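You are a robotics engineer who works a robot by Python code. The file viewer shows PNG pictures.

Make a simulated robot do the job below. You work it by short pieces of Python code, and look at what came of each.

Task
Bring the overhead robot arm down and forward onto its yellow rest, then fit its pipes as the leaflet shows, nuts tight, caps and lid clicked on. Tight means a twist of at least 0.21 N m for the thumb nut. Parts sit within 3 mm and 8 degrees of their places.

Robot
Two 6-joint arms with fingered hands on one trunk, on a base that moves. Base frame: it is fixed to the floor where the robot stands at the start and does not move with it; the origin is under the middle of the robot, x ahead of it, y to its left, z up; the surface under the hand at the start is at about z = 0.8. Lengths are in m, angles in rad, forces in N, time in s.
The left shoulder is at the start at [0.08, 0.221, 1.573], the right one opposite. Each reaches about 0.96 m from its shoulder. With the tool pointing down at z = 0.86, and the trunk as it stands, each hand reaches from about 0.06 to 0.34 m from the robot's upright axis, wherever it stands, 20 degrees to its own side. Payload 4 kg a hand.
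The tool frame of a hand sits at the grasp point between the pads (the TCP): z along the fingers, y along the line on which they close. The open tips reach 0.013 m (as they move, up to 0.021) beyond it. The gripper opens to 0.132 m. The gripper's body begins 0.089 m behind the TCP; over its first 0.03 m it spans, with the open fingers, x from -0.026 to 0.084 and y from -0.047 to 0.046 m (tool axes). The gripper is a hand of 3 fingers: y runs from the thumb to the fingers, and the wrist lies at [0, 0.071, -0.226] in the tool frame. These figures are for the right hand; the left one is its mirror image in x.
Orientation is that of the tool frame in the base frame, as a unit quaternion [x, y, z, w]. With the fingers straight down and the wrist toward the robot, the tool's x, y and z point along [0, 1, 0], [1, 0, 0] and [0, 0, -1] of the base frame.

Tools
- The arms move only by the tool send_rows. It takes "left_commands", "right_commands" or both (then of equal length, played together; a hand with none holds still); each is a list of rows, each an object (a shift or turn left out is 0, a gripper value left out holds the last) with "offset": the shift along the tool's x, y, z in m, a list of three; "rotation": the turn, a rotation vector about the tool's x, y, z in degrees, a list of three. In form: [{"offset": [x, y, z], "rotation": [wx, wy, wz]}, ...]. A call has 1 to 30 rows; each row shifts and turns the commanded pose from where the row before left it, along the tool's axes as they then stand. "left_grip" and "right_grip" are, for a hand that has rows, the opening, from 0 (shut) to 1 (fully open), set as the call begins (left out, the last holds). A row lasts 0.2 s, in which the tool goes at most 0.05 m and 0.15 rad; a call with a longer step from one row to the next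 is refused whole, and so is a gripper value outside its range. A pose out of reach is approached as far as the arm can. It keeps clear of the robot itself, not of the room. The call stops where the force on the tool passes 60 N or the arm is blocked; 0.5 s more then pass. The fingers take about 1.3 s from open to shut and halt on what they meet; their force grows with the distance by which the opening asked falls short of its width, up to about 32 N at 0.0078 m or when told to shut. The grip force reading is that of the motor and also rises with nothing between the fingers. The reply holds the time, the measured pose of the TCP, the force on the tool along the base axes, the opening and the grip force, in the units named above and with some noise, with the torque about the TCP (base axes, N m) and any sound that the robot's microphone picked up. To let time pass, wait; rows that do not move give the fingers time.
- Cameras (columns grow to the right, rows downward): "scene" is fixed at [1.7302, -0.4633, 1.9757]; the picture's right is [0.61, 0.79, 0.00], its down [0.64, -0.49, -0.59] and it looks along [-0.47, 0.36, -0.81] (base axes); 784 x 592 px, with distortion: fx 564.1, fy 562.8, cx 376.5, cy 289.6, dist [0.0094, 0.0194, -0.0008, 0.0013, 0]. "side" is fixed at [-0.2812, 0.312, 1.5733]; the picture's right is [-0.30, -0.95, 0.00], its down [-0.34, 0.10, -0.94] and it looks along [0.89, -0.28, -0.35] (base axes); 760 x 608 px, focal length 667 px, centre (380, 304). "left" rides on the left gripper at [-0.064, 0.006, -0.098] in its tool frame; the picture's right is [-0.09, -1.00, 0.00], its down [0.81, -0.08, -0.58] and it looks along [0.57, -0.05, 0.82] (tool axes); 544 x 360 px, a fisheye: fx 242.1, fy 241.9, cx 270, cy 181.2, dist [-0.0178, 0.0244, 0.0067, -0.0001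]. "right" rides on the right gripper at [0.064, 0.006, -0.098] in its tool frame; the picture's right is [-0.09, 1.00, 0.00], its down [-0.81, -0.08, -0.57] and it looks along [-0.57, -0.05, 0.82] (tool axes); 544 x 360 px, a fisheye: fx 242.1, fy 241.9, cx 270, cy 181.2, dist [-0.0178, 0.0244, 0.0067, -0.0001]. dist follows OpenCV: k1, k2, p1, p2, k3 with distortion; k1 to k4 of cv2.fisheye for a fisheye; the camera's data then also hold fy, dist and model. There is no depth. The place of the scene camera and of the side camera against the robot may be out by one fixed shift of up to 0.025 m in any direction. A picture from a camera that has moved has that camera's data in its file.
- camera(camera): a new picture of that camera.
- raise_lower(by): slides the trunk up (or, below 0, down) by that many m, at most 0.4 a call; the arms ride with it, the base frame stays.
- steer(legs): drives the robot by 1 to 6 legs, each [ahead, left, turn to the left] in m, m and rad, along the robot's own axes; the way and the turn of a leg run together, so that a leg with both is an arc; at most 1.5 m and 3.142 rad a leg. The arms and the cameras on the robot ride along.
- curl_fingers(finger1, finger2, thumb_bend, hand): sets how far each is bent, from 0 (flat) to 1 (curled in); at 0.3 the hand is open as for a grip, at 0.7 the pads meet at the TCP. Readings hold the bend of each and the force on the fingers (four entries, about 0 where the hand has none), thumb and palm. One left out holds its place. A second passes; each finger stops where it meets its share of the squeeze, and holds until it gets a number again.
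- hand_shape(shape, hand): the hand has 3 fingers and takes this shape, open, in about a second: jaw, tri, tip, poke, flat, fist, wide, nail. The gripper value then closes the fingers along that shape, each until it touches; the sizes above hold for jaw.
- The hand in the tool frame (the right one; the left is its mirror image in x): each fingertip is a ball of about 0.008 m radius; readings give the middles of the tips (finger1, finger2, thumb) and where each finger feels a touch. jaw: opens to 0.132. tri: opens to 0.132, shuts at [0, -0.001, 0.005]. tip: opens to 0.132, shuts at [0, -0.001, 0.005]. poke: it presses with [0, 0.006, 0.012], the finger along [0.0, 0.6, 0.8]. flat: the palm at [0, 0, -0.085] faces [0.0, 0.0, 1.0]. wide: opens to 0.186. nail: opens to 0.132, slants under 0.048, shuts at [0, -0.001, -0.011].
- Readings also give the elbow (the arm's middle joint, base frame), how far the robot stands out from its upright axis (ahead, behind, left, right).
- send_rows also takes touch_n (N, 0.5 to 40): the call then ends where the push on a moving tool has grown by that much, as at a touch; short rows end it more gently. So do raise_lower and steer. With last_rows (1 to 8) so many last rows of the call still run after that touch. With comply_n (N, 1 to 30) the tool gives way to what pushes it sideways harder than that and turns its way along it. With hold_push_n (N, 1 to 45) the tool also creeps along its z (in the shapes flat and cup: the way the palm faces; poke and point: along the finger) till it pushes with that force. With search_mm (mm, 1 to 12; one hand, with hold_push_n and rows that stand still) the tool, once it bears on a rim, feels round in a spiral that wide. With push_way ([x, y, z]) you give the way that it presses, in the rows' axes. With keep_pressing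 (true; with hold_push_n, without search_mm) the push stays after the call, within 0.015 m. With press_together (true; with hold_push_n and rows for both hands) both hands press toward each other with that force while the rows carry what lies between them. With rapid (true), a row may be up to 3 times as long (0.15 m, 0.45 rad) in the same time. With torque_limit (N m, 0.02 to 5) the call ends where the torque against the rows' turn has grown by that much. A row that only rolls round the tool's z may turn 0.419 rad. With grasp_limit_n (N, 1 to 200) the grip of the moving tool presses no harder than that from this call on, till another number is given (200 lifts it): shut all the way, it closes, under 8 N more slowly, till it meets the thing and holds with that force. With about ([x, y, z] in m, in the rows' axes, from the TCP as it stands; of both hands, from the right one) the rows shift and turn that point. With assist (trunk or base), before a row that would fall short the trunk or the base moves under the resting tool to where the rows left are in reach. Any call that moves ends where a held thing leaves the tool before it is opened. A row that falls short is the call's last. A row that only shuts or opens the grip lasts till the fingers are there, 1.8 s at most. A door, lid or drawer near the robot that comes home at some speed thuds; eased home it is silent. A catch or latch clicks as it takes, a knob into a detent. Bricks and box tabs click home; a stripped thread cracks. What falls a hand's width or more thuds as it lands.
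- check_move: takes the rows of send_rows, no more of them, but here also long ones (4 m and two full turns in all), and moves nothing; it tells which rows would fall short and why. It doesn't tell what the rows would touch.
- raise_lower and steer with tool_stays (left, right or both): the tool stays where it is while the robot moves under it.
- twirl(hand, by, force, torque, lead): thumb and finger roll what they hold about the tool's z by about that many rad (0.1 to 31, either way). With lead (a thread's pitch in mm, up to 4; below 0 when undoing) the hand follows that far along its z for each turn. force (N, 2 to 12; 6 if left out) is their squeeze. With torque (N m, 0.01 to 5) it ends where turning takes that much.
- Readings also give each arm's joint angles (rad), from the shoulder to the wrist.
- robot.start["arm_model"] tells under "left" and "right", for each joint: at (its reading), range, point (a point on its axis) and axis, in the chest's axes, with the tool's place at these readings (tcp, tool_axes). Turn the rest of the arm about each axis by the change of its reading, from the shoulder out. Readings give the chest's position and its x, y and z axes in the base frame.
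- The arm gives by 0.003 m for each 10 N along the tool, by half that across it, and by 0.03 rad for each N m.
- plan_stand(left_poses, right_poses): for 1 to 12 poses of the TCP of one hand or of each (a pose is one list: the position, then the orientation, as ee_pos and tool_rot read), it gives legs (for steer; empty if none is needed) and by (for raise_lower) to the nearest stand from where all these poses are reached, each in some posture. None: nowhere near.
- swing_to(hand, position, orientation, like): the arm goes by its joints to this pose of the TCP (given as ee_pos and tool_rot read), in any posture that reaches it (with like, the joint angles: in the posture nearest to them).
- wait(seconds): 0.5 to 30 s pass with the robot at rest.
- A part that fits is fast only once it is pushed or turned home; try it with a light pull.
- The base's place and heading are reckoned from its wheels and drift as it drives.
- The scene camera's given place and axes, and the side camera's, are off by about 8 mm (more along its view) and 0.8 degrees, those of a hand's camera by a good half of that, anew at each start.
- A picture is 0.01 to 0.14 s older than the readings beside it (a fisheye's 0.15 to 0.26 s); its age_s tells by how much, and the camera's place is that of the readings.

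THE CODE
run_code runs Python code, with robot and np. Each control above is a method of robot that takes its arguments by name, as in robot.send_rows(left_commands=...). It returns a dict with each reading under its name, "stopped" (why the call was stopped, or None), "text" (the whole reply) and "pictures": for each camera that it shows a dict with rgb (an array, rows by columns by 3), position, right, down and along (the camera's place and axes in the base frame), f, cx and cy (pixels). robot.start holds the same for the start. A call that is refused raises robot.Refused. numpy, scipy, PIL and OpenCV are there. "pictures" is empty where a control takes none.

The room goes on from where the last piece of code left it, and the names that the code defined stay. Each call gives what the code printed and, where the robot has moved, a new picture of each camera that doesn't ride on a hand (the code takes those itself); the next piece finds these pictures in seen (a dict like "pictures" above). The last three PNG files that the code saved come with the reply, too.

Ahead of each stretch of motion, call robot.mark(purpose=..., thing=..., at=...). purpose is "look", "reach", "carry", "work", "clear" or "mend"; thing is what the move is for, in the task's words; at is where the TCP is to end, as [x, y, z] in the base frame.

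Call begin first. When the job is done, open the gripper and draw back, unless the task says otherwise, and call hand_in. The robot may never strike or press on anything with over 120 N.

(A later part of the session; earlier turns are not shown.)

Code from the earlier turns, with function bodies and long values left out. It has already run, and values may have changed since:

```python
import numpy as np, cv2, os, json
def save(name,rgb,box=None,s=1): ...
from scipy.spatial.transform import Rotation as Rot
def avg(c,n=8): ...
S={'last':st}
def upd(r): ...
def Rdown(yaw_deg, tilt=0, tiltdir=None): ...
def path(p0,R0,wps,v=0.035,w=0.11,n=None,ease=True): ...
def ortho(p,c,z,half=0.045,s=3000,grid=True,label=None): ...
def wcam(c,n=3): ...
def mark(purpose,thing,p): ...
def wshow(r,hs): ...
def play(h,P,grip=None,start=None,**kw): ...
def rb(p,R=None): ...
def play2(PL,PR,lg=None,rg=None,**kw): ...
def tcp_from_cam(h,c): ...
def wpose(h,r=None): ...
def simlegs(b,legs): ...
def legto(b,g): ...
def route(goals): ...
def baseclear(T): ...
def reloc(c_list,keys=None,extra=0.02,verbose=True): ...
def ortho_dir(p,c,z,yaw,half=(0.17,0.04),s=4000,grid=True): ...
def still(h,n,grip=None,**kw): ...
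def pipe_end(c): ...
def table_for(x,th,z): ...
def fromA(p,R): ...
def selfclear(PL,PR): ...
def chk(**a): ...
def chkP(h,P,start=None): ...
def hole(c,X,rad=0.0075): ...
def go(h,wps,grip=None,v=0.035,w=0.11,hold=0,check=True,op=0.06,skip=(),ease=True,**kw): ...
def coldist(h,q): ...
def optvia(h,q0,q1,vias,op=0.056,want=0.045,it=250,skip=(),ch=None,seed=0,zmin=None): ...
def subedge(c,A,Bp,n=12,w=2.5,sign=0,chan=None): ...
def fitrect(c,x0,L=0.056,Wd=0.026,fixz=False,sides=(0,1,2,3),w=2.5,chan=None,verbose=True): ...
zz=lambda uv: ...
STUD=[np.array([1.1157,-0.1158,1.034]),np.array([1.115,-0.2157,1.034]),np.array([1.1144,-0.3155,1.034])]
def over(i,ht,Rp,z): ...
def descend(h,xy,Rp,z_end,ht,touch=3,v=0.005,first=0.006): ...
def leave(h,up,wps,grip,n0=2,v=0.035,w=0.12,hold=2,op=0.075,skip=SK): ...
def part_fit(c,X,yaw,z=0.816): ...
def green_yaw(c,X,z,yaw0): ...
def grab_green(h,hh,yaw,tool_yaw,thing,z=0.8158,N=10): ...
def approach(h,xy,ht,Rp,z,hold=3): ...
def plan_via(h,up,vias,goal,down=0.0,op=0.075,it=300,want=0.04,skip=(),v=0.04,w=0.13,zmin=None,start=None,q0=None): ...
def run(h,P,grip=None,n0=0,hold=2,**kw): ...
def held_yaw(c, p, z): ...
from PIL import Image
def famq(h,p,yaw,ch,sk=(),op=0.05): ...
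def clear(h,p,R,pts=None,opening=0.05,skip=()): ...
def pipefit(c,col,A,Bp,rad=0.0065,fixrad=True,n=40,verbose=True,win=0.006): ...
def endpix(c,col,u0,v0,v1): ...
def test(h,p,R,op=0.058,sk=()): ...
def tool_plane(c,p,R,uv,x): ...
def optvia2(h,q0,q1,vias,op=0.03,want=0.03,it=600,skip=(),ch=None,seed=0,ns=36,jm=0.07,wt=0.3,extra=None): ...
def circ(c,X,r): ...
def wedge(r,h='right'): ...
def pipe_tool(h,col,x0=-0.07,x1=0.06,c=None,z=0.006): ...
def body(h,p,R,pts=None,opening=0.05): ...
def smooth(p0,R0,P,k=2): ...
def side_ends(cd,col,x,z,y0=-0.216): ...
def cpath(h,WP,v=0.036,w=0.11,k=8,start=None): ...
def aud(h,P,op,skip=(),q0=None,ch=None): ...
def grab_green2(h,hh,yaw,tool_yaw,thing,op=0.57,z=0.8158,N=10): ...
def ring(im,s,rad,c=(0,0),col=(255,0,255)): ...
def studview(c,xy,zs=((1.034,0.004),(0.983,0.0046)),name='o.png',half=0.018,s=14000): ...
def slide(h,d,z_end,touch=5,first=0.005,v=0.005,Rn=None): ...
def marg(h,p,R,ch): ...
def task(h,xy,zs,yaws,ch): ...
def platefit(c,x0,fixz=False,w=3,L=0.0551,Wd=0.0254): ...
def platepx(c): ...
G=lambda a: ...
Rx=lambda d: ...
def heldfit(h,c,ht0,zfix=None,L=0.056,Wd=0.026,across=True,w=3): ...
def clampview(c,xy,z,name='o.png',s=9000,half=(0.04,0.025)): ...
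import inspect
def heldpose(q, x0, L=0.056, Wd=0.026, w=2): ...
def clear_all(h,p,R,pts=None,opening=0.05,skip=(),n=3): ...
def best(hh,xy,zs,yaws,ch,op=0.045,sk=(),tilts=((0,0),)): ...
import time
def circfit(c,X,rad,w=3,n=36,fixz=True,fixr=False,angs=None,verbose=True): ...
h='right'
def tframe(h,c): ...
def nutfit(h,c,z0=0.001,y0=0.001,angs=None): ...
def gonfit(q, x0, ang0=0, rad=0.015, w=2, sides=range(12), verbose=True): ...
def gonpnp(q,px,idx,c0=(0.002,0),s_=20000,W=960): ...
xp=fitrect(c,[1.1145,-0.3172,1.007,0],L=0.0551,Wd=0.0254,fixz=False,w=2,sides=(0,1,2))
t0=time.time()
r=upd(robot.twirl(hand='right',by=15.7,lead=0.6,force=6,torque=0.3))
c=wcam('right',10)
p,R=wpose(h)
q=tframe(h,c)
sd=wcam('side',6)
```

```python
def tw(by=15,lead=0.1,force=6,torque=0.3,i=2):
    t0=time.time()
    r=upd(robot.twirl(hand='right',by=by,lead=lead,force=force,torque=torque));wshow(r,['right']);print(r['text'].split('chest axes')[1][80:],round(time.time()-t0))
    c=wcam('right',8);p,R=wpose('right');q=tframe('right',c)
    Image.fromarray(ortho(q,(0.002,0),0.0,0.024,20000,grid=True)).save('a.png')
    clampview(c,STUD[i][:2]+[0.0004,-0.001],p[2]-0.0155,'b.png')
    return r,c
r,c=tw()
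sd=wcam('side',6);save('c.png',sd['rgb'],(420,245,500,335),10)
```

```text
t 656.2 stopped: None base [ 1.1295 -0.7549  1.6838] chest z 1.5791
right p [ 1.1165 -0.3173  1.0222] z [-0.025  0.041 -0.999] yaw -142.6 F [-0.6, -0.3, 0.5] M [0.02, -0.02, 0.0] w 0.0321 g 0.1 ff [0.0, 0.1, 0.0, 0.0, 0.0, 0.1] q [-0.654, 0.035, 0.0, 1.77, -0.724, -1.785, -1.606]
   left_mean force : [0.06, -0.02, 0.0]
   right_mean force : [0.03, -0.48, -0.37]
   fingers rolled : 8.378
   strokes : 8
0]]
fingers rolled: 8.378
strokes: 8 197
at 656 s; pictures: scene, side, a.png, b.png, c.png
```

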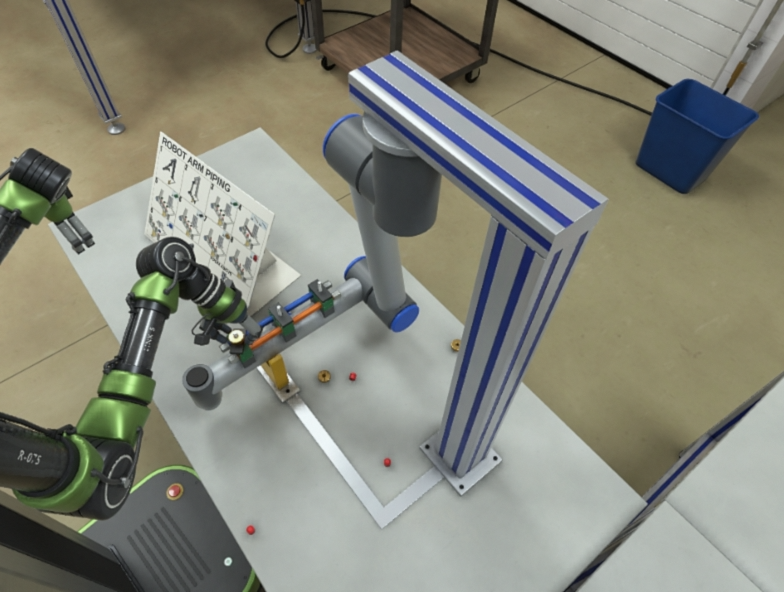

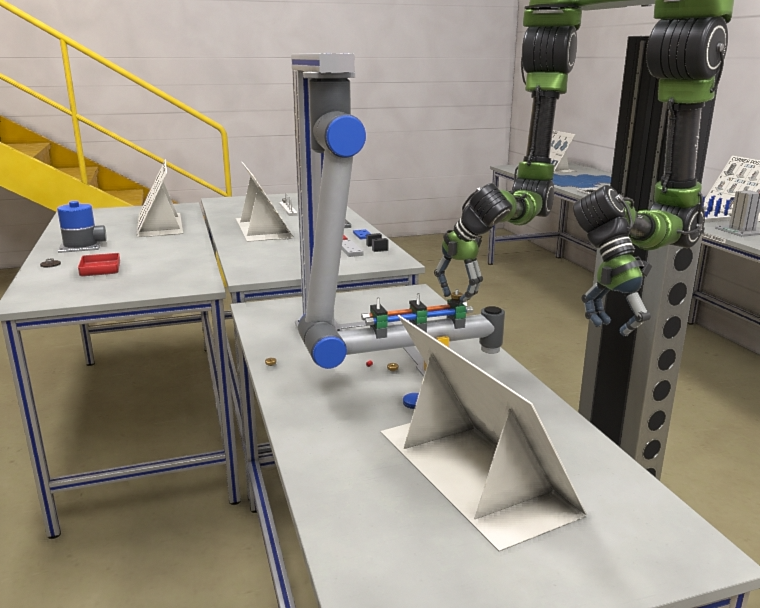

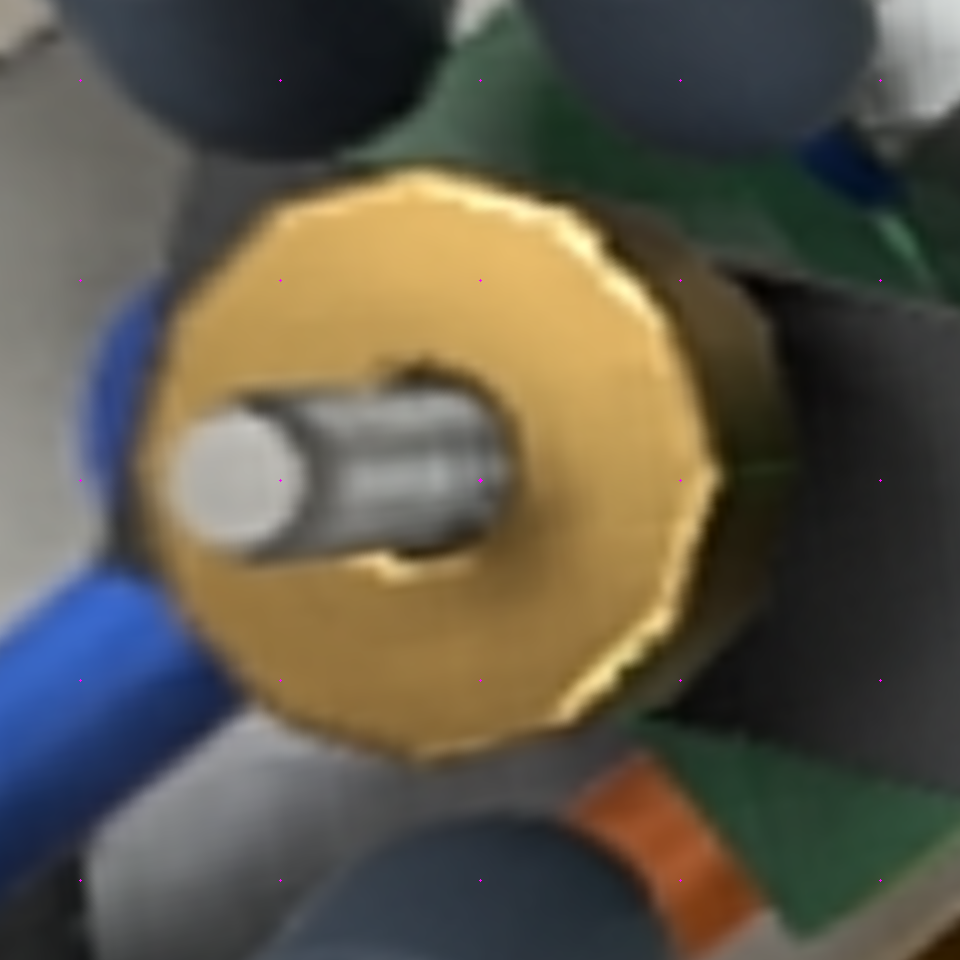

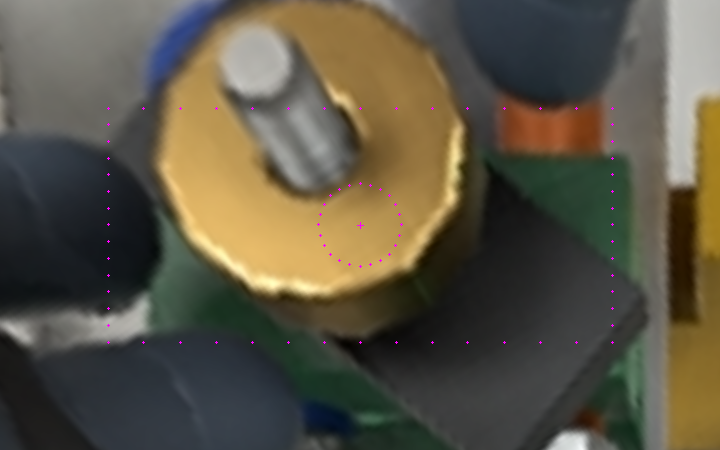

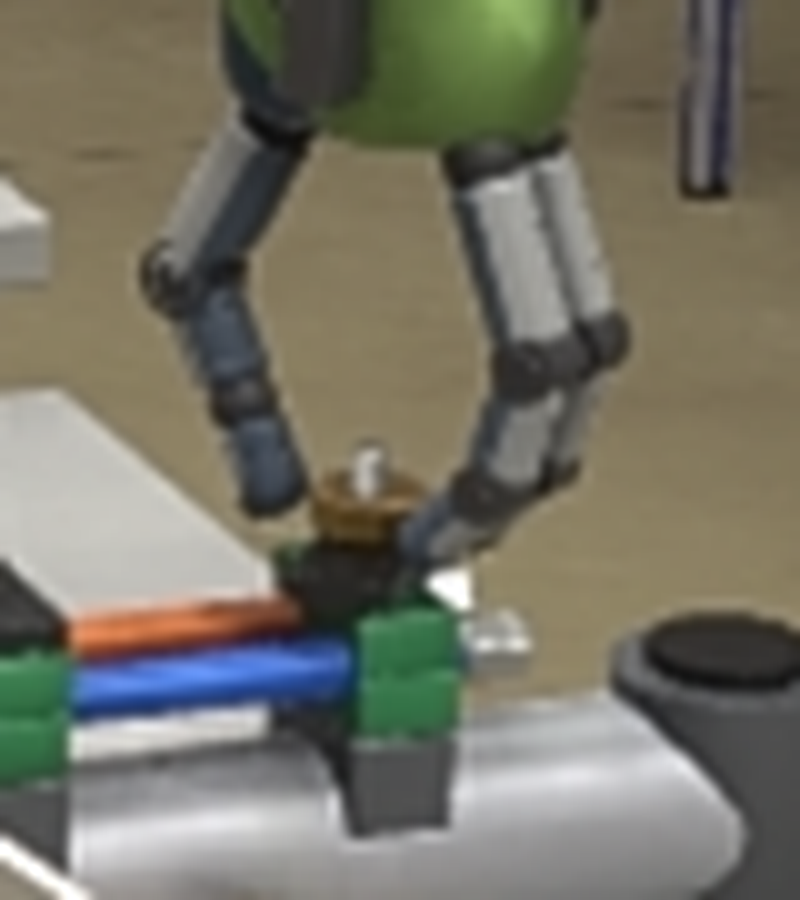

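```python
p,R=wpose(h);nc=p+R@np.array([-0.0007,0.0008,0.002]);print(nc)
def plateyaw(c,xy,z,y0,w=3,sides=(0,1,2,3)):
    x=fitrect(c,[xy[0],xy[1],z,np.radians(y0)],L=0.0551,Wd=0.0254,fixz=True,w=w,sides=sides);return x
plateyaw(c,nc[:2],p[2]-0.0145,-42)
mark('mend','black plate on stud 3',[nc[0],nc[1],1.0195])
t1=np.r_[nc[:2],1.0197]
P=[(np.r_[nc[:2],1.0215],Rdown(218)),(t1,Rdown(222))];P+=path(*P[-1],[(t1,Rdown(270))],w=0.09,ease=False);P+=[P[-1]]
assert chkP(h,P)
r=play(h,P,grip=0.27,touch_n=5)
c=wcam('right',8);clampview(c,nc[:2],wpose(h)[0][2]-0.0125,'b.png',half=(0.04,0.035));save('a.png',c['rgb'],(180,80,370,240),6)
sd=wcam('side',6);save('c.png',sd['rgb'],(420,245,500,335),10)
```

```text
[ 1.1154 -0.3171  1.0202]
rect [ 1.1168 -0.3172  1.0077] yaw -38.8 med res 0.25 [7, 12, 4, 9]
t 659.4 stopped: None base [ 1.1295 -0.7549  1.6838] chest z 1.5791
right p [ 1.1124 -0.3168  1.018 ] z [ 0.004 -0.001 -1.   ] yaw -89.9 F [0.0, -0.3, 0.2] M [0.01, -0.01, -0.01] w 0.0335 g 0.1 ff [0.3, 0.0, 0.1, 0.1, 0.0, 0.0] q [-0.592, -0.087, 0.0, 1.895, -0.452, -1.271, -2.426]
   right_touch : [[0.0131, 0.0213, 0.0115], None, None]
at 659 s; pictures: scene, side, b.png, a.png, c.png
```

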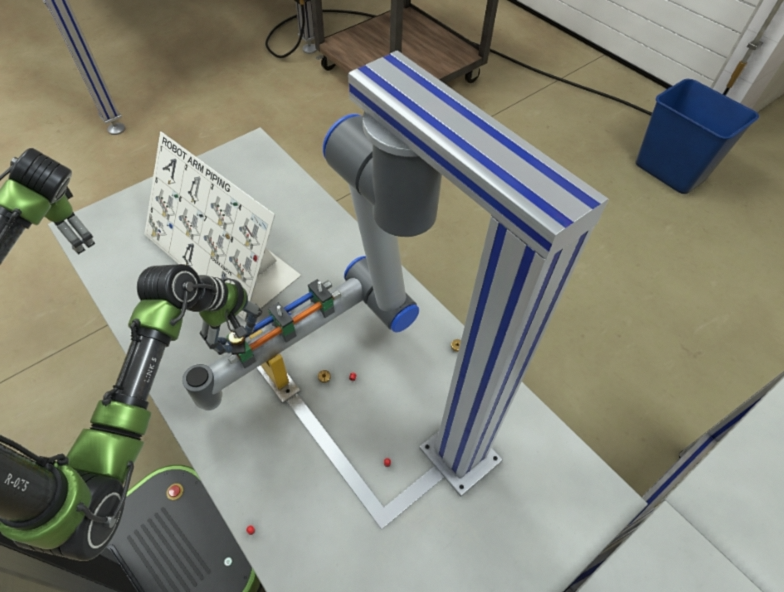

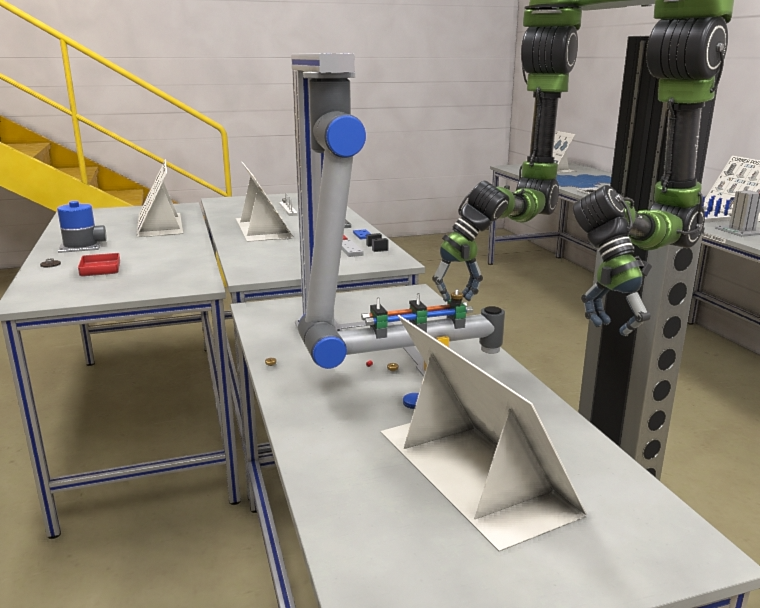

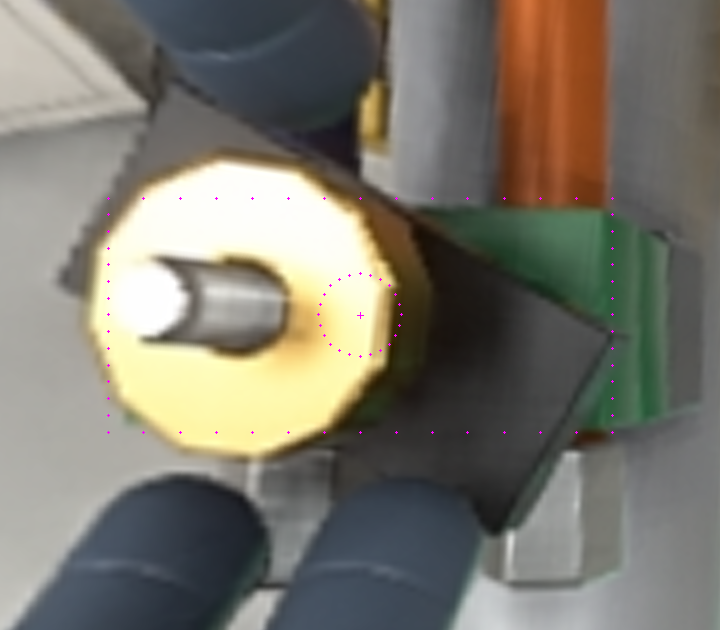

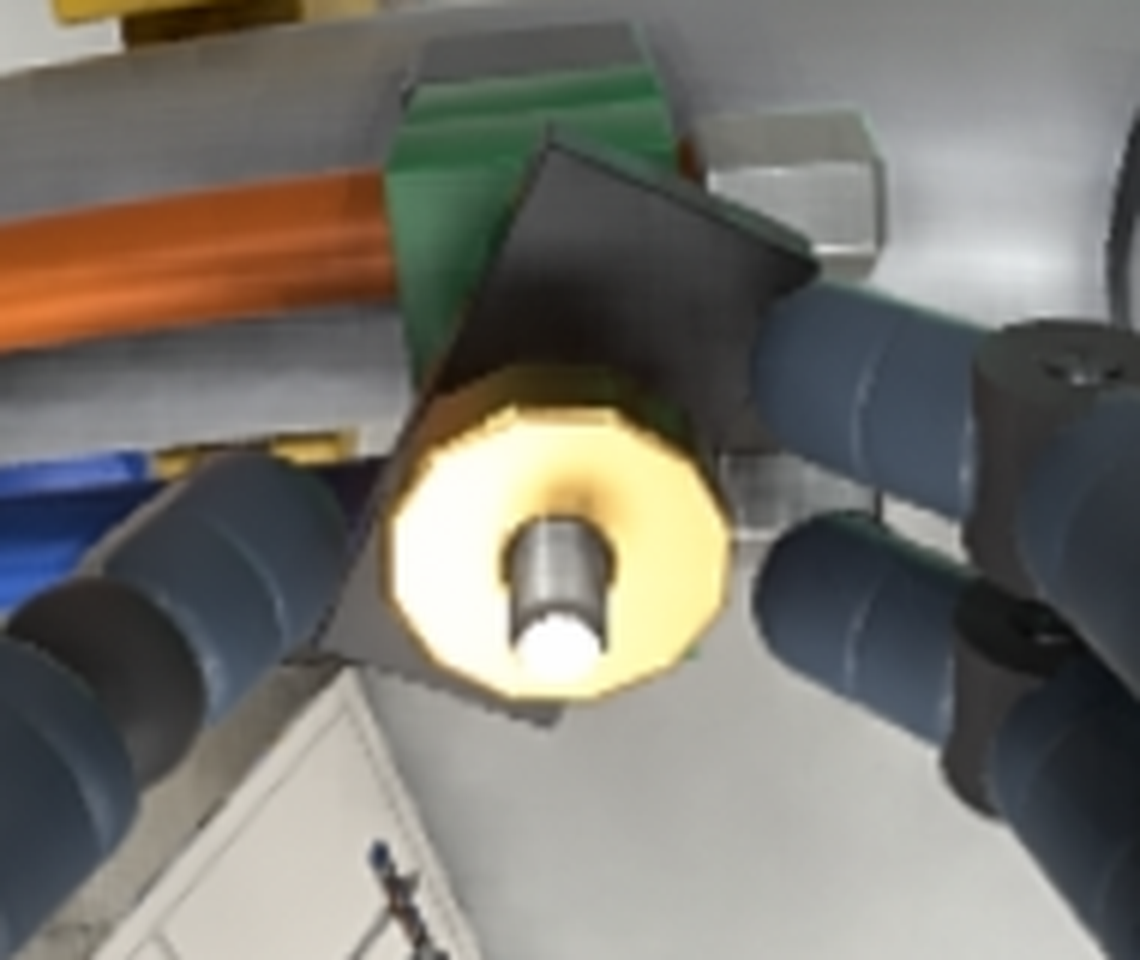

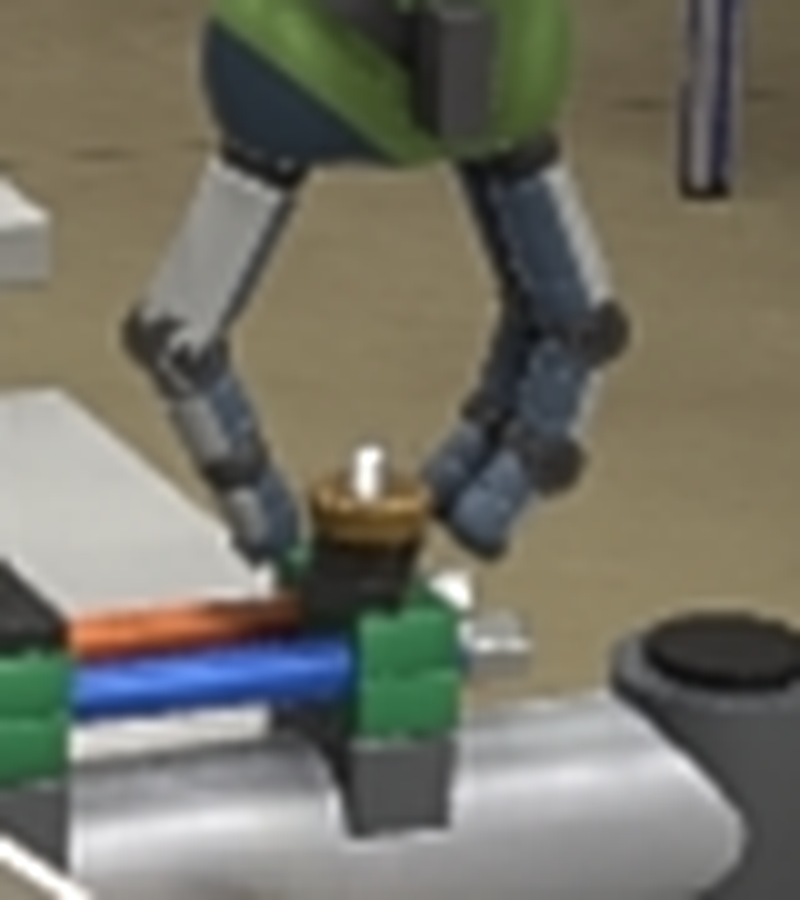

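```python
p,R=wpose(h);t2=np.array([p[0]+0.0005,p[1]+0.002,p[2]])
P=path(p,R,[(t2,Rdown(288))],w=0.06,ease=False);P+=[P[-1]]
assert chkP(h,P)
r=play(h,P,start=(p,R),touch_n=5)
c=wcam('right',8);p,R=wpose(h);clampview(c,(1.1128,-0.3168),p[2]-0.0115,'b.png',half=(0.04,0.035))
```

```text
t 661.2 stopped: None base [ 1.1295 -0.7549  1.6838] chest z 1.5791
right p [ 1.1155 -0.3141  1.0202] z [-0.005  0.003 -1.   ] yaw -71.9 F [0.0, -0.3, 0.3] M [-0.05, -0.02, 0.0] w 0.0335 g 0.0 ff [0.9, 0.2, 0.1, 0.1, 0.0, 0.1] q [-0.524, -0.119, 0.0, 1.927, -0.225, -1.138, -2.794]
   right_touch : [[0.0127, 0.0231, 0.0121], None, None]
at 661 s; pictures: scene, side, b.png
```

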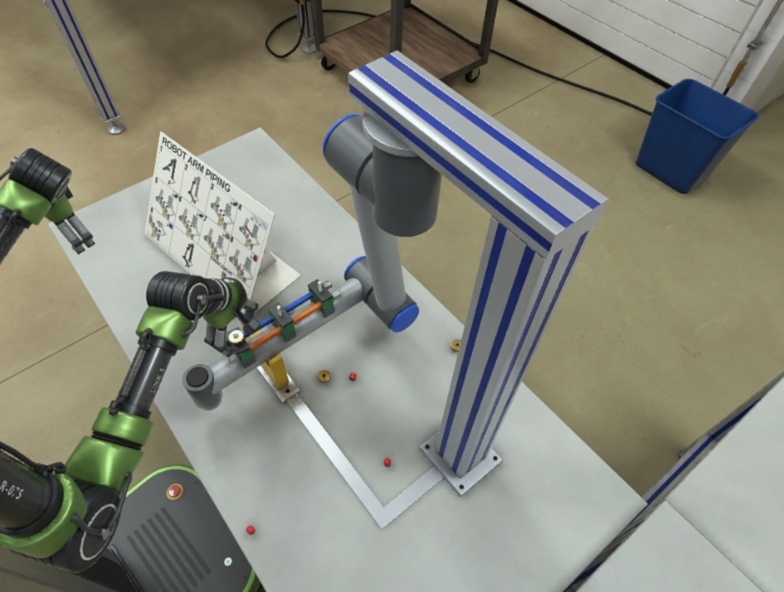

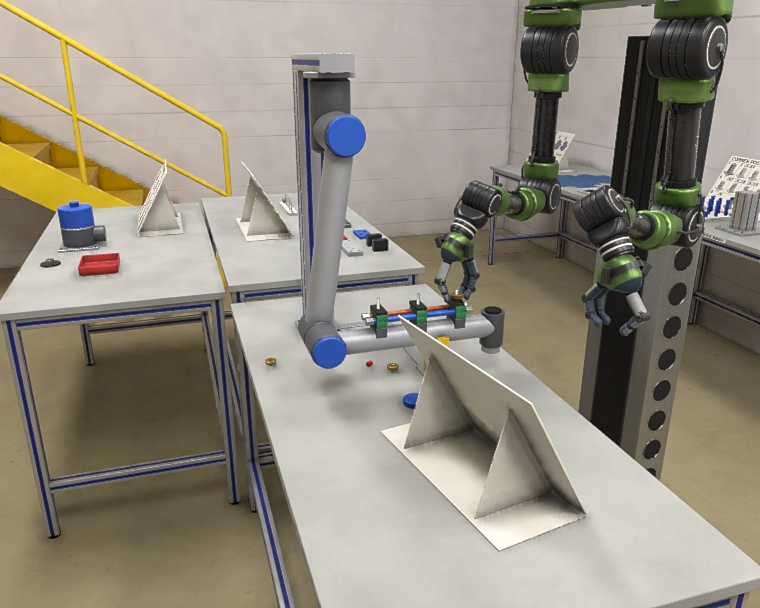

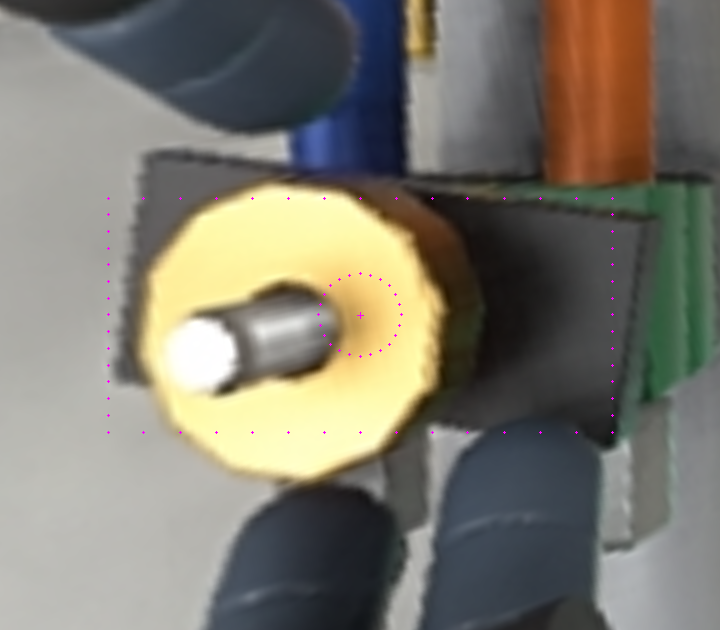

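```python
p,R=wpose(h);print(S['last']['right_fingertips'],S['last']['right_bend'],S['last'].get("right joints allow a turn about the tool's z of"))
ax=np.array([1.1150,-0.3163]);Rz=Rot.from_euler('z',7,degrees=True).as_matrix()
t2=np.r_[ax+(Rz[:2,:2]@(p[:2]-ax)),p[2]-0.001]
P=path(p,R,[(t2,Rz@R)],w=0.04,ease=False);P+=[P[-1]]
ok=chkP(h,P);print(ok)
if ok:
    r=play(h,P,start=(p,R),touch_n=6)
    c=wcam('right',8);p,R=wpose(h);clampview(c,ax,p[2]-0.0115,'b.png',half=(0.04,0.035))
```

```text
[[0.0127, 0.0261, 0.0064], [-0.0123, 0.0245, 0.0062], [0.0004, -0.0267, 0.0041]] [0.59, 0.59, 0.6] [1.571, -0.175]
True
t 662.8 stopped: None base [ 1.1295 -0.7549  1.6838] chest z 1.5791
right p [ 1.1154 -0.3131  1.0189] z [-0.001 -0.    -1.   ] yaw -65.2 F [-0.1, 0.1, 2.6] M [-0.01, -0.07, 0.01] w 0.0347 g 0.1 ff [1.6, 0.0, 0.1, 0.1, 0.0, 0.0] q [-0.501, -0.12, 0.0, 1.925, -0.126, -1.117, -2.946]
   right_touch : [[0.0135, 0.0233, 0.011], None, None]
at 663 s; pictures: scene, side, b.png
```

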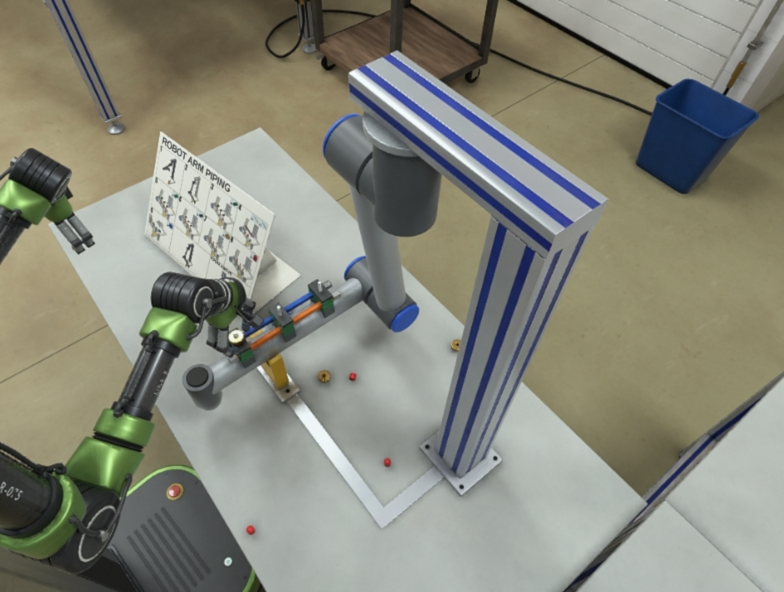

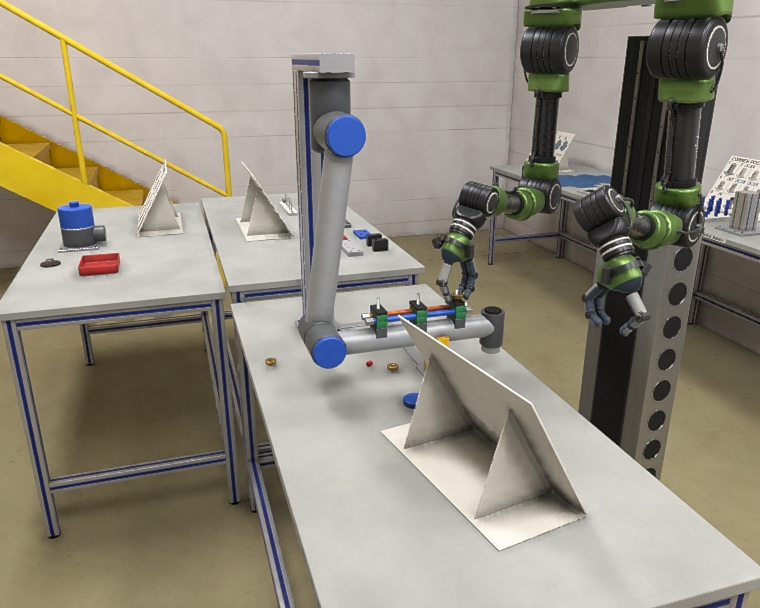

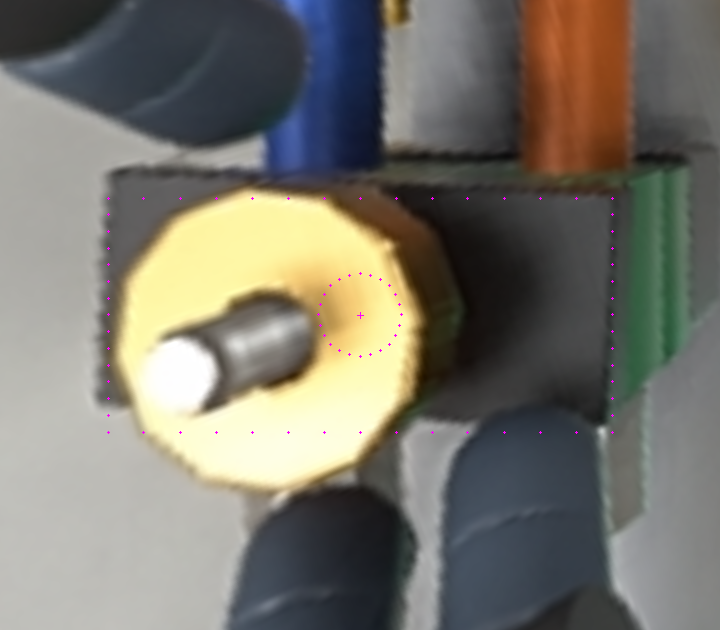

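```python
c=wcam('right',10);q=tframe(h,c)
def wposeN(h,n=6):
    L=[wpose(h) for _ in range(n)];return np.mean([a for a,_ in L],0),Rot.from_matrix([b for _,b in L]).mean().as_matrix()
def tframe(h,c):
    p,R=tcp_from_cam(h,c);q=dict(c);q['position']=R.T@(c['position']-p)
    for k in('right','down','along'): q[k]=R.T@c[k]
    return q
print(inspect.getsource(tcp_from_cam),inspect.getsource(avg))
q2=tframe(h,c);print(q['position'],q2['position'])
Image.fromarray(ortho(q2,(0.002,0),-0.003,0.024,20000,grid=True)).save('a.png');print(wposeN(h),tcp_from_cam(h,c)[0])
```

```text
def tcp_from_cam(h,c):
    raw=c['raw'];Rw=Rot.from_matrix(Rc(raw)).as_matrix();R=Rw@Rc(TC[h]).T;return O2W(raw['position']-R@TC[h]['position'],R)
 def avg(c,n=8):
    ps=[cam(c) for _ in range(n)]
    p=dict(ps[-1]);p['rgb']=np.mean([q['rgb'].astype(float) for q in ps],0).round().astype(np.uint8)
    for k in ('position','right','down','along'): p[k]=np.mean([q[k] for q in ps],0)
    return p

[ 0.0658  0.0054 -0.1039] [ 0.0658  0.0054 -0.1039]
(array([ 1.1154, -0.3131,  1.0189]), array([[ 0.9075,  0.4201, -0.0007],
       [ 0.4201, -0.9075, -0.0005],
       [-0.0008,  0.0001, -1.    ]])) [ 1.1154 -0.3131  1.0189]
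at 663 s; pictures: a.png
```

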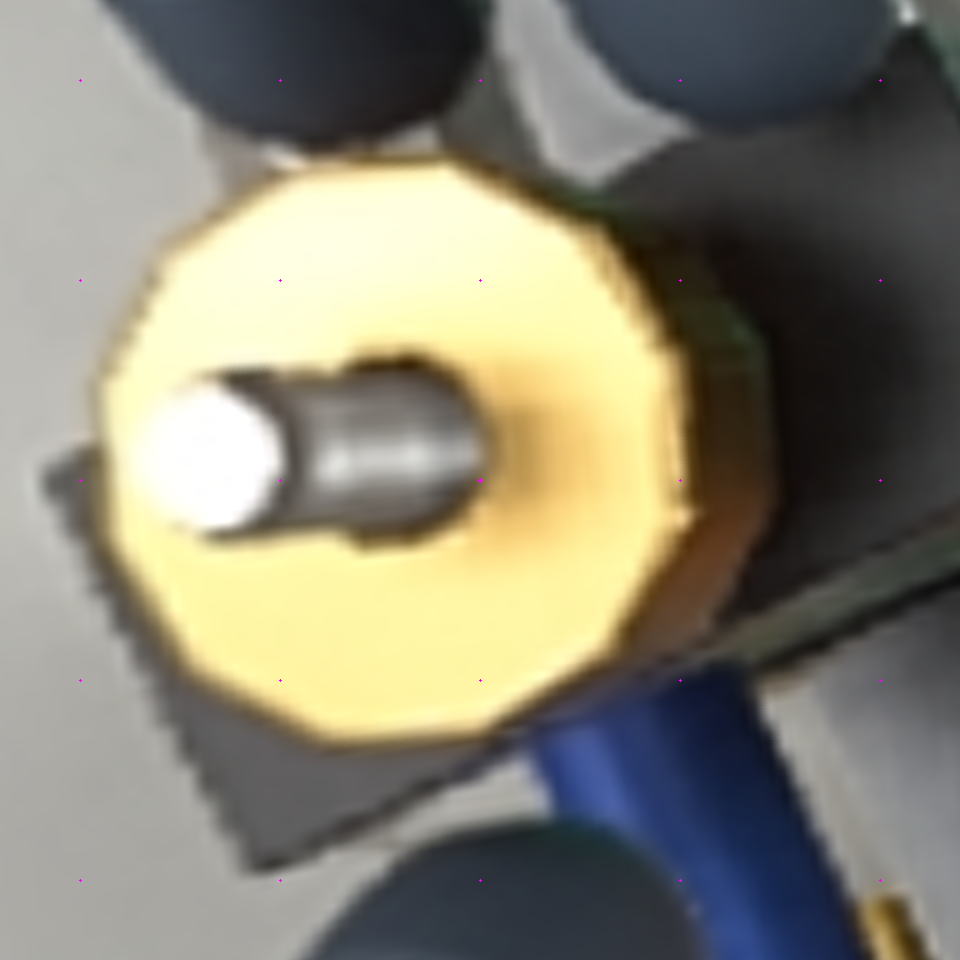

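```python
p,R=wpose(h);t=p+R@np.array([-0.0011,0.0012,0])+[0,0,0.0052];Rs=Rdown(290)@Rx(-2)
mark('work','thumb nut on stud 3',t)
r=play(h,[(0.5*(p+t)+[0,0,0.001],R),(t,Rs),(t,Rs)],start=(p,R))
r=still(h,1,grip=0,grasp_limit_n=20)
c=wcam('right',6);q=tframe(h,c);Image.fromarray(ortho(q,(0.002,0),0.002,0.024,20000,grid=True)).save('a.png')
sd=wcam('side',6);save('c.png',sd['rgb'],(420,245,500,335),10)
```

```text
t 664.0 stopped: None base [ 1.1295 -0.7549  1.6838] chest z 1.5791
right p [ 1.1136 -0.3159  1.0233] z [ 0.012 -0.028 -1.   ] yaw -70.0 F [-0.5, -0.4, 0.2] M [0.01, -0.01, -0.01] w 0.0337 g 0.0 ff [0.0, 0.1, 0.0, 0.0, 0.0, 0.0] q [-0.52, -0.098, 0.0, 1.925, -0.19, -1.185, -2.847]
t 665.3 stopped: None base [ 1.1295 -0.7549  1.6838] chest z 1.5793
right p [ 1.1135 -0.315   1.0231] z [ 0.012 -0.03  -0.999] yaw -70.0 F [-1.1, 1.1, -0.1] M [-0.03, 0.0, -0.02] w 0.0207 g 20.0 ff [8.4, 9.6, 0.1, 0.0, 19.6, 0.1] q [-0.522, -0.098, 0.0, 1.923, -0.192, -1.183, -2.843]
   left_mean force : [0.0, -0.1, -0.12]
   right_mean force : [0.01, 0.15, 0.04]
   right_touch : [[0.009, 0.0115, 0.0048], [-0.0103, 0.0115, 0.0049], [0.0002, -0.0138, 0.004]]
  tips [[0.0121, 0.0175, 0.005], [-0.0121, 0.0175, 0.0061], [-0.0008, -0.02, 0.0036]]
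at 665 s; pictures: scene, side, a.png, c.png
```

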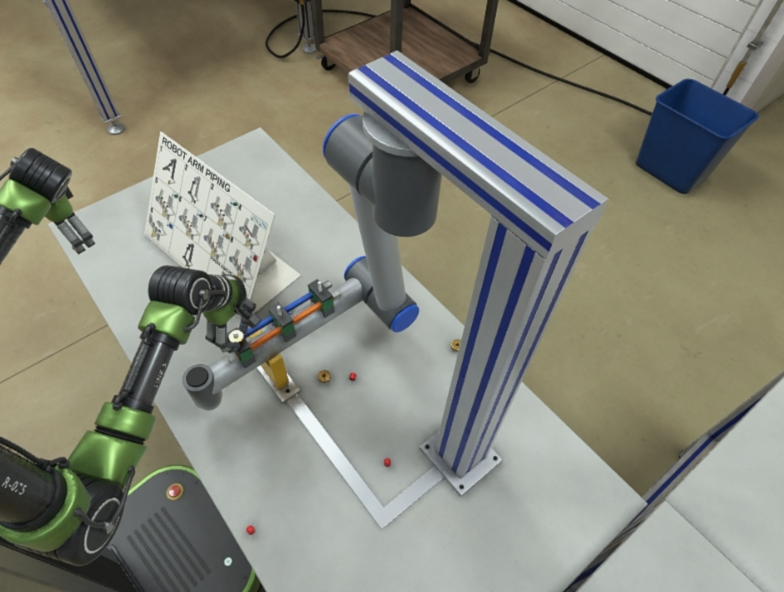

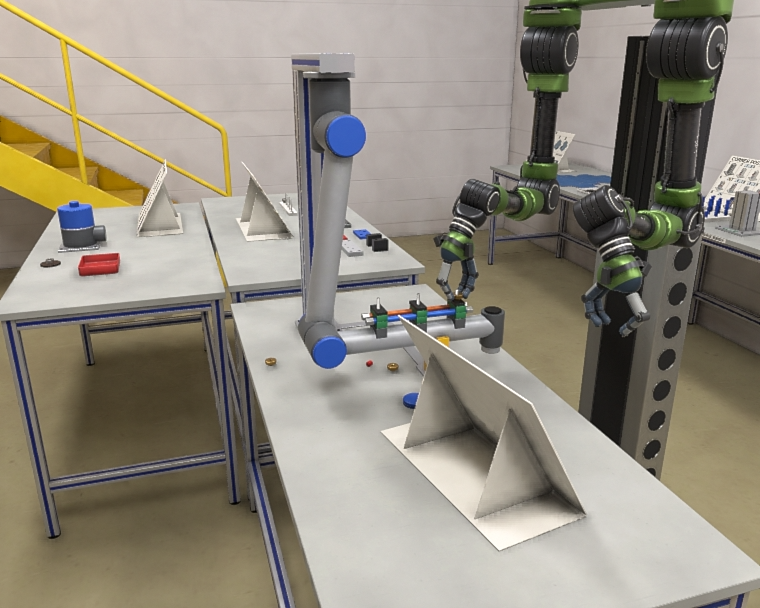

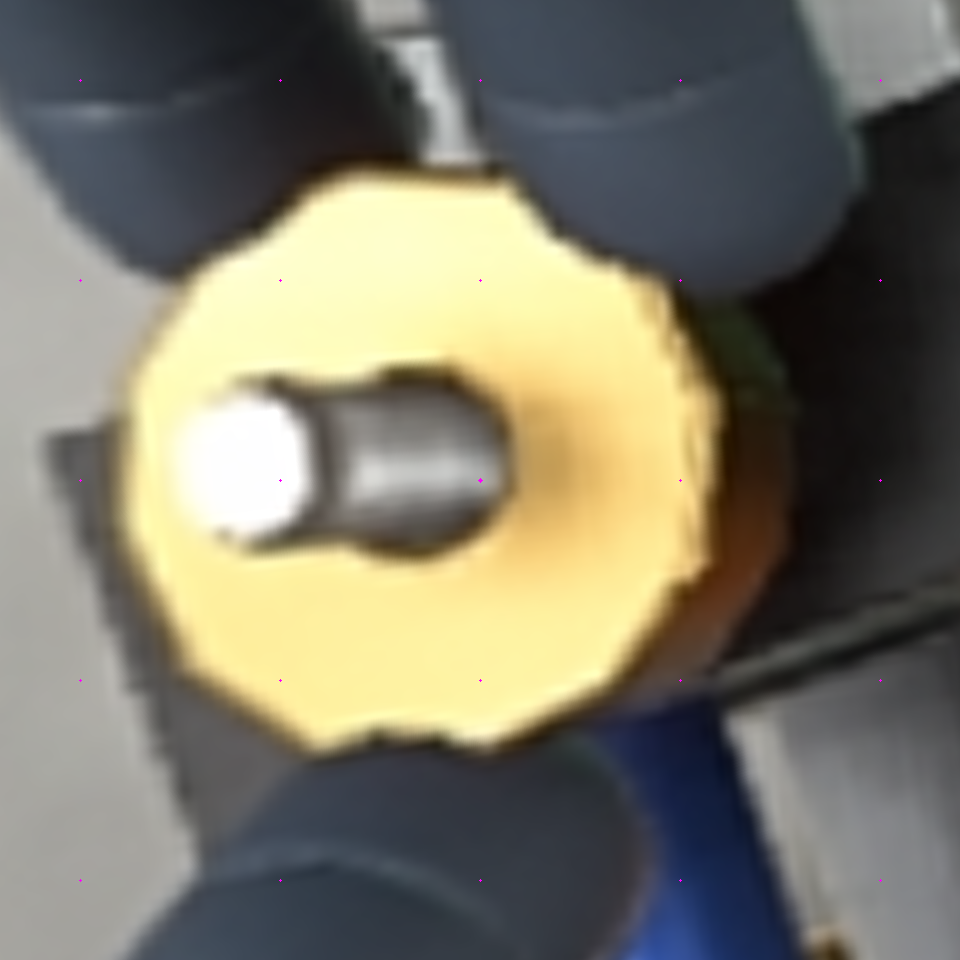

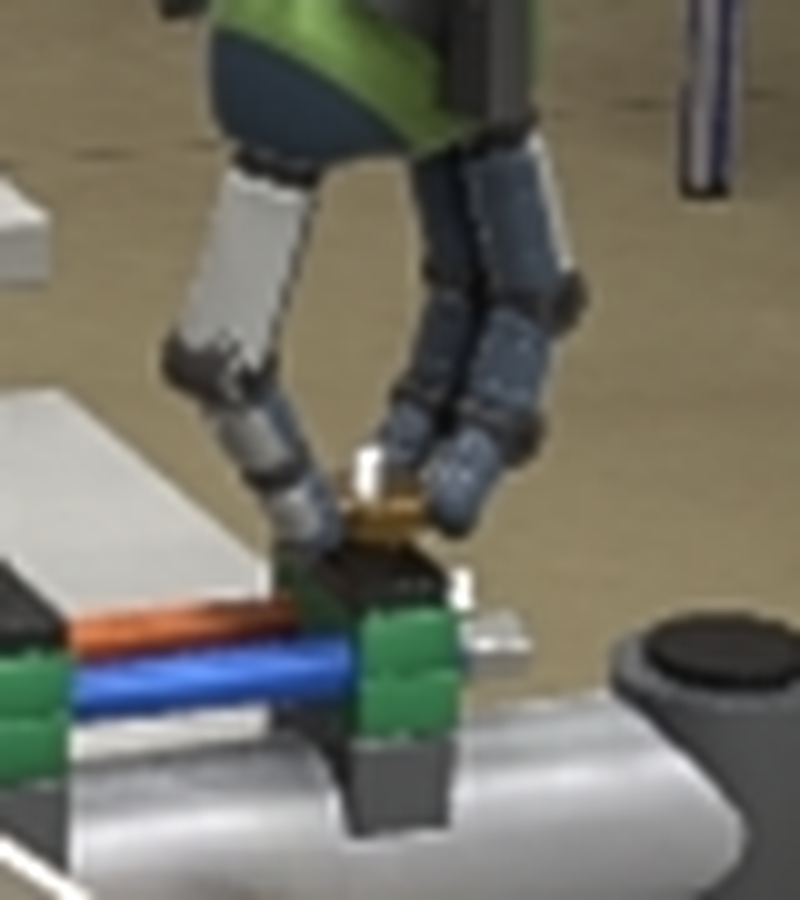

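```python
AX=Rx(2)@np.array([0,0,1.]);ABOUT=[-0.0005,-0.0003,0.005]
def turn(deg,step=5,tq=None,grip=None,dz=0,**kw):
    n=int(np.ceil(abs(deg)/step));rw=[{'rotation':(AX*deg/n).tolist(),'offset':(AX*dz/n).tolist()}]*n
    if tq: kw['torque_limit']=tq
    if grip is not None: kw['right_grip']=grip
    r=upd(robot.send_rows(right_commands=rw,about=ABOUT,**kw));wshow(r,['right']);return r
r=turn(74,5,0.28)
r=still(h,2)
c=wcam('right',6);p,R=wpose(h);clampview(c,p[:2],p[2]-0.016,'b.png',half=(0.04,0.035))
```

```text
t 668.8 stopped: None base [ 1.1295 -0.7549  1.6838] chest z 1.5793
right p [ 1.1156 -0.3159  1.0221] z [-0.027 -0.019 -0.999] yaw -144.0 F [4.0, -0.9, -1.2] M [0.03, -0.04, 0.03] w 0.0207 g 19.8 ff [9.1, 10.2, 0.1, 0.0, 20.1, 0.0] q [-0.632, 0.065, 0.0, 1.745, -0.688, -1.827, -1.628]
   right_touch : [[0.0093, 0.0115, 0.0039], [-0.0102, 0.0126, 0.0046], [-0.0023, -0.0137, 0.0046]]
t 669.2 stopped: None base [ 1.1295 -0.7549  1.6838] chest z 1.5807
right p [ 1.1156 -0.316   1.0221] z [-0.026 -0.02  -0.999] yaw -144.1 F [3.0, 0.5, 0.1] M [-0.01, -0.03, 0.01] w 0.0207 g 20.3 ff [8.8, 10.1, 0.1, 0.1, 20.2, 0.0] q [-0.632, 0.065, 0.0, 1.745, -0.688, -1.829, -1.628]
   left_mean force : [0.01, 0.02, 0.27]
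   right_mean force : [2.6, 0.06, 0.04]
   right_touch : [[0.0086, 0.0112, 0.0044], [-0.0098, 0.0118, 0.0049], [-0.0016, -0.0145, 0.0045]]
  tips [[0.0117, 0.0156, 0.0051], [-0.0121, 0.0175, 0.0061], [-0.0008, -0.02, 0.0036]]
at 669 s; pictures: scene, side, b.png
```

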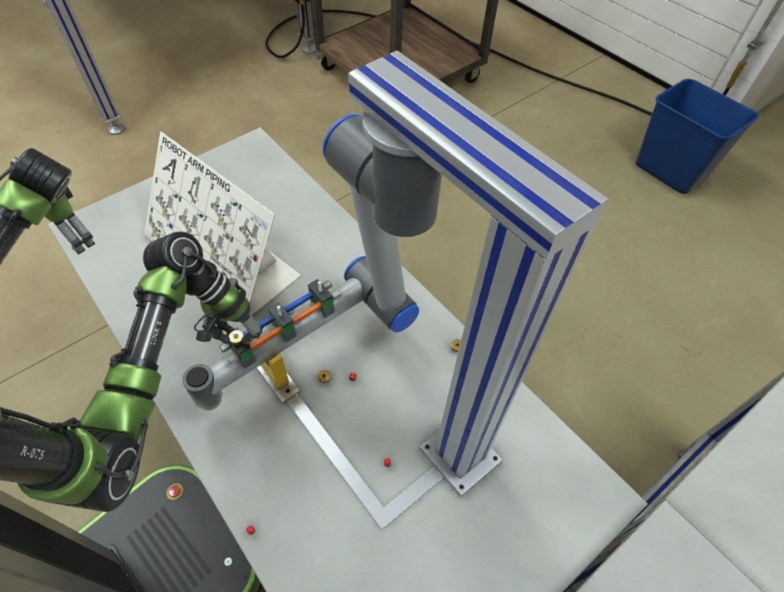

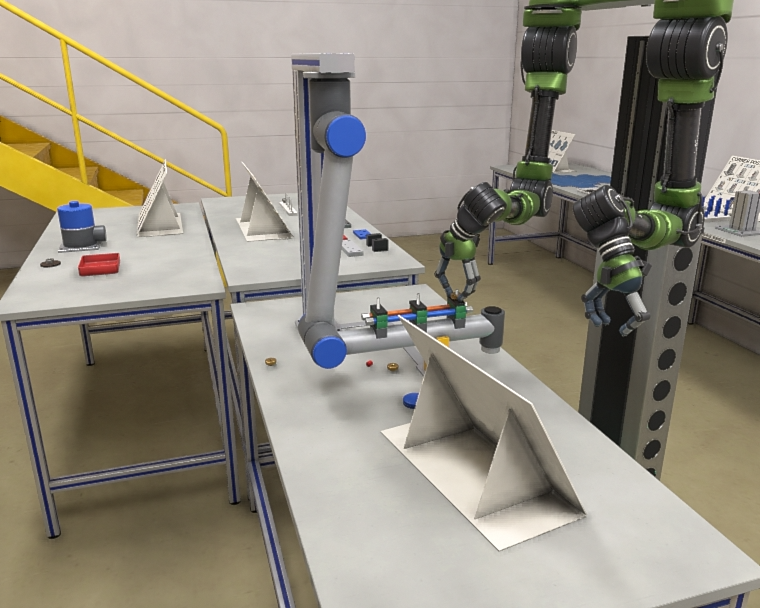

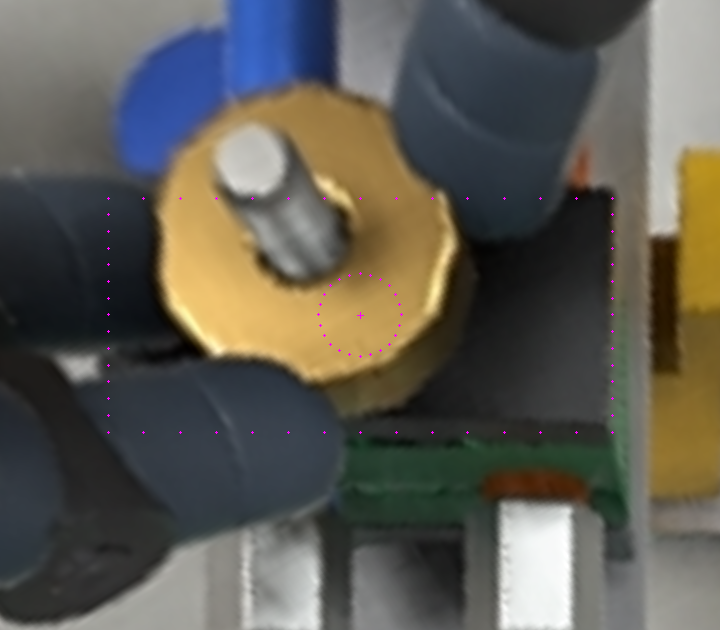

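```python
def stroke(deg=74,step=6,tq=0.28,N=20,back=None,op=0.25,dz=0,quiet=False):
    b=deg if back is None else back
    if b>0:
        n=int(np.ceil((b-1)/8.2));rw=[{'rotation':(AX*-1).tolist()}]+[{'rotation':(AX*-(b-1)/n).tolist()}]*n
        r=upd(robot.send_rows(right_commands=rw,about=ABOUT,right_grip=op))
        if r['stopped']: wshow(r,['right']);return r
    n=int(np.ceil((deg-1)/step));rw=[{'rotation':(AX*0.5).tolist()}]*2+[{'rotation':(AX*(deg-1)/n).tolist(),'offset':(AX*dz/n).tolist()}]*n
    r=upd(robot.send_rows(right_commands=rw,about=ABOUT,right_grip=0,grasp_limit_n=N,torque_limit=tq));wshow(r,['right']);return r
for k in range(3):
    r=stroke()
    if r['stopped'] or abs(r['right_moment'][2])>0.1: break
c=wcam('right',6);p,R=wpose(h);clampview(c,p[:2],p[2]-0.016,'b.png',half=(0.04,0.035))
q=tframe(h,c);Image.fromarray(ortho(q,(0.002,0),0.002,0.024,20000,grid=True)).save('a.png')
```

```text
t 675.2 stopped: None base [ 1.1295 -0.7548  1.6838] chest z 1.5804
right p [ 1.1153 -0.3156  1.0221] z [-0.032 -0.016 -0.999] yaw -143.8 F [3.1, 3.7, 0.4] M [-0.01, -0.01, 0.02] w 0.0209 g 19.8 ff [9.3, 10.2, 0.1, 0.0, 20.8, 0.0] q [-0.632, 0.059, 0.0, 1.752, -0.686, -1.822, -1.628]
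   right_touch : [[0.0084, 0.0132, 0.0048], [-0.0072, 0.0121, 0.0052], [0.0002, -0.0124, 0.0044]]
t 682.3 stopped: None base [ 1.1295 -0.7549  1.6838] chest z 1.5787
right p [ 1.1134 -0.3178  1.023 ] z [-0.031 -0.014 -0.999] yaw -143.6 F [-0.9, -1.2, 0.4] M [-0.04, 0.06, 0.07] w 0.0215 g 20.0 ff [11.5, 10.6, 0.0, 0.1, 16.7, 0.0] q [-0.635, 0.059, 0.0, 1.752, -0.686, -1.82, -1.627]
   right_touch : [[0.008, 0.0096, 0.0028], [-0.0065, 0.0114, 0.0059], [0.0, -0.015, 0.0034]]
t 688.4 stopped: None base [ 1.1295 -0.7549  1.6838] chest z 1.5787
right p [ 1.1151 -0.318   1.023 ] z [-0.031 -0.02  -0.999] yaw -143.4 F [3.0, -1.3, -0.3] M [0.01, -0.03, 0.19] w 0.0215 g 20.1 ff [10.1, 10.4, 0.0, 0.0, 18.7, 0.0] q [-0.634, 0.058, 0.0, 1.752, -0.684, -1.822, -1.634]
   right_touch : [[0.0081, 0.0103, 0.0045], [-0.0078, 0.0133, 0.0052], [0.0002, -0.0141, 0.0037]]
at 688 s; pictures: scene, side, b.png, a.png
```

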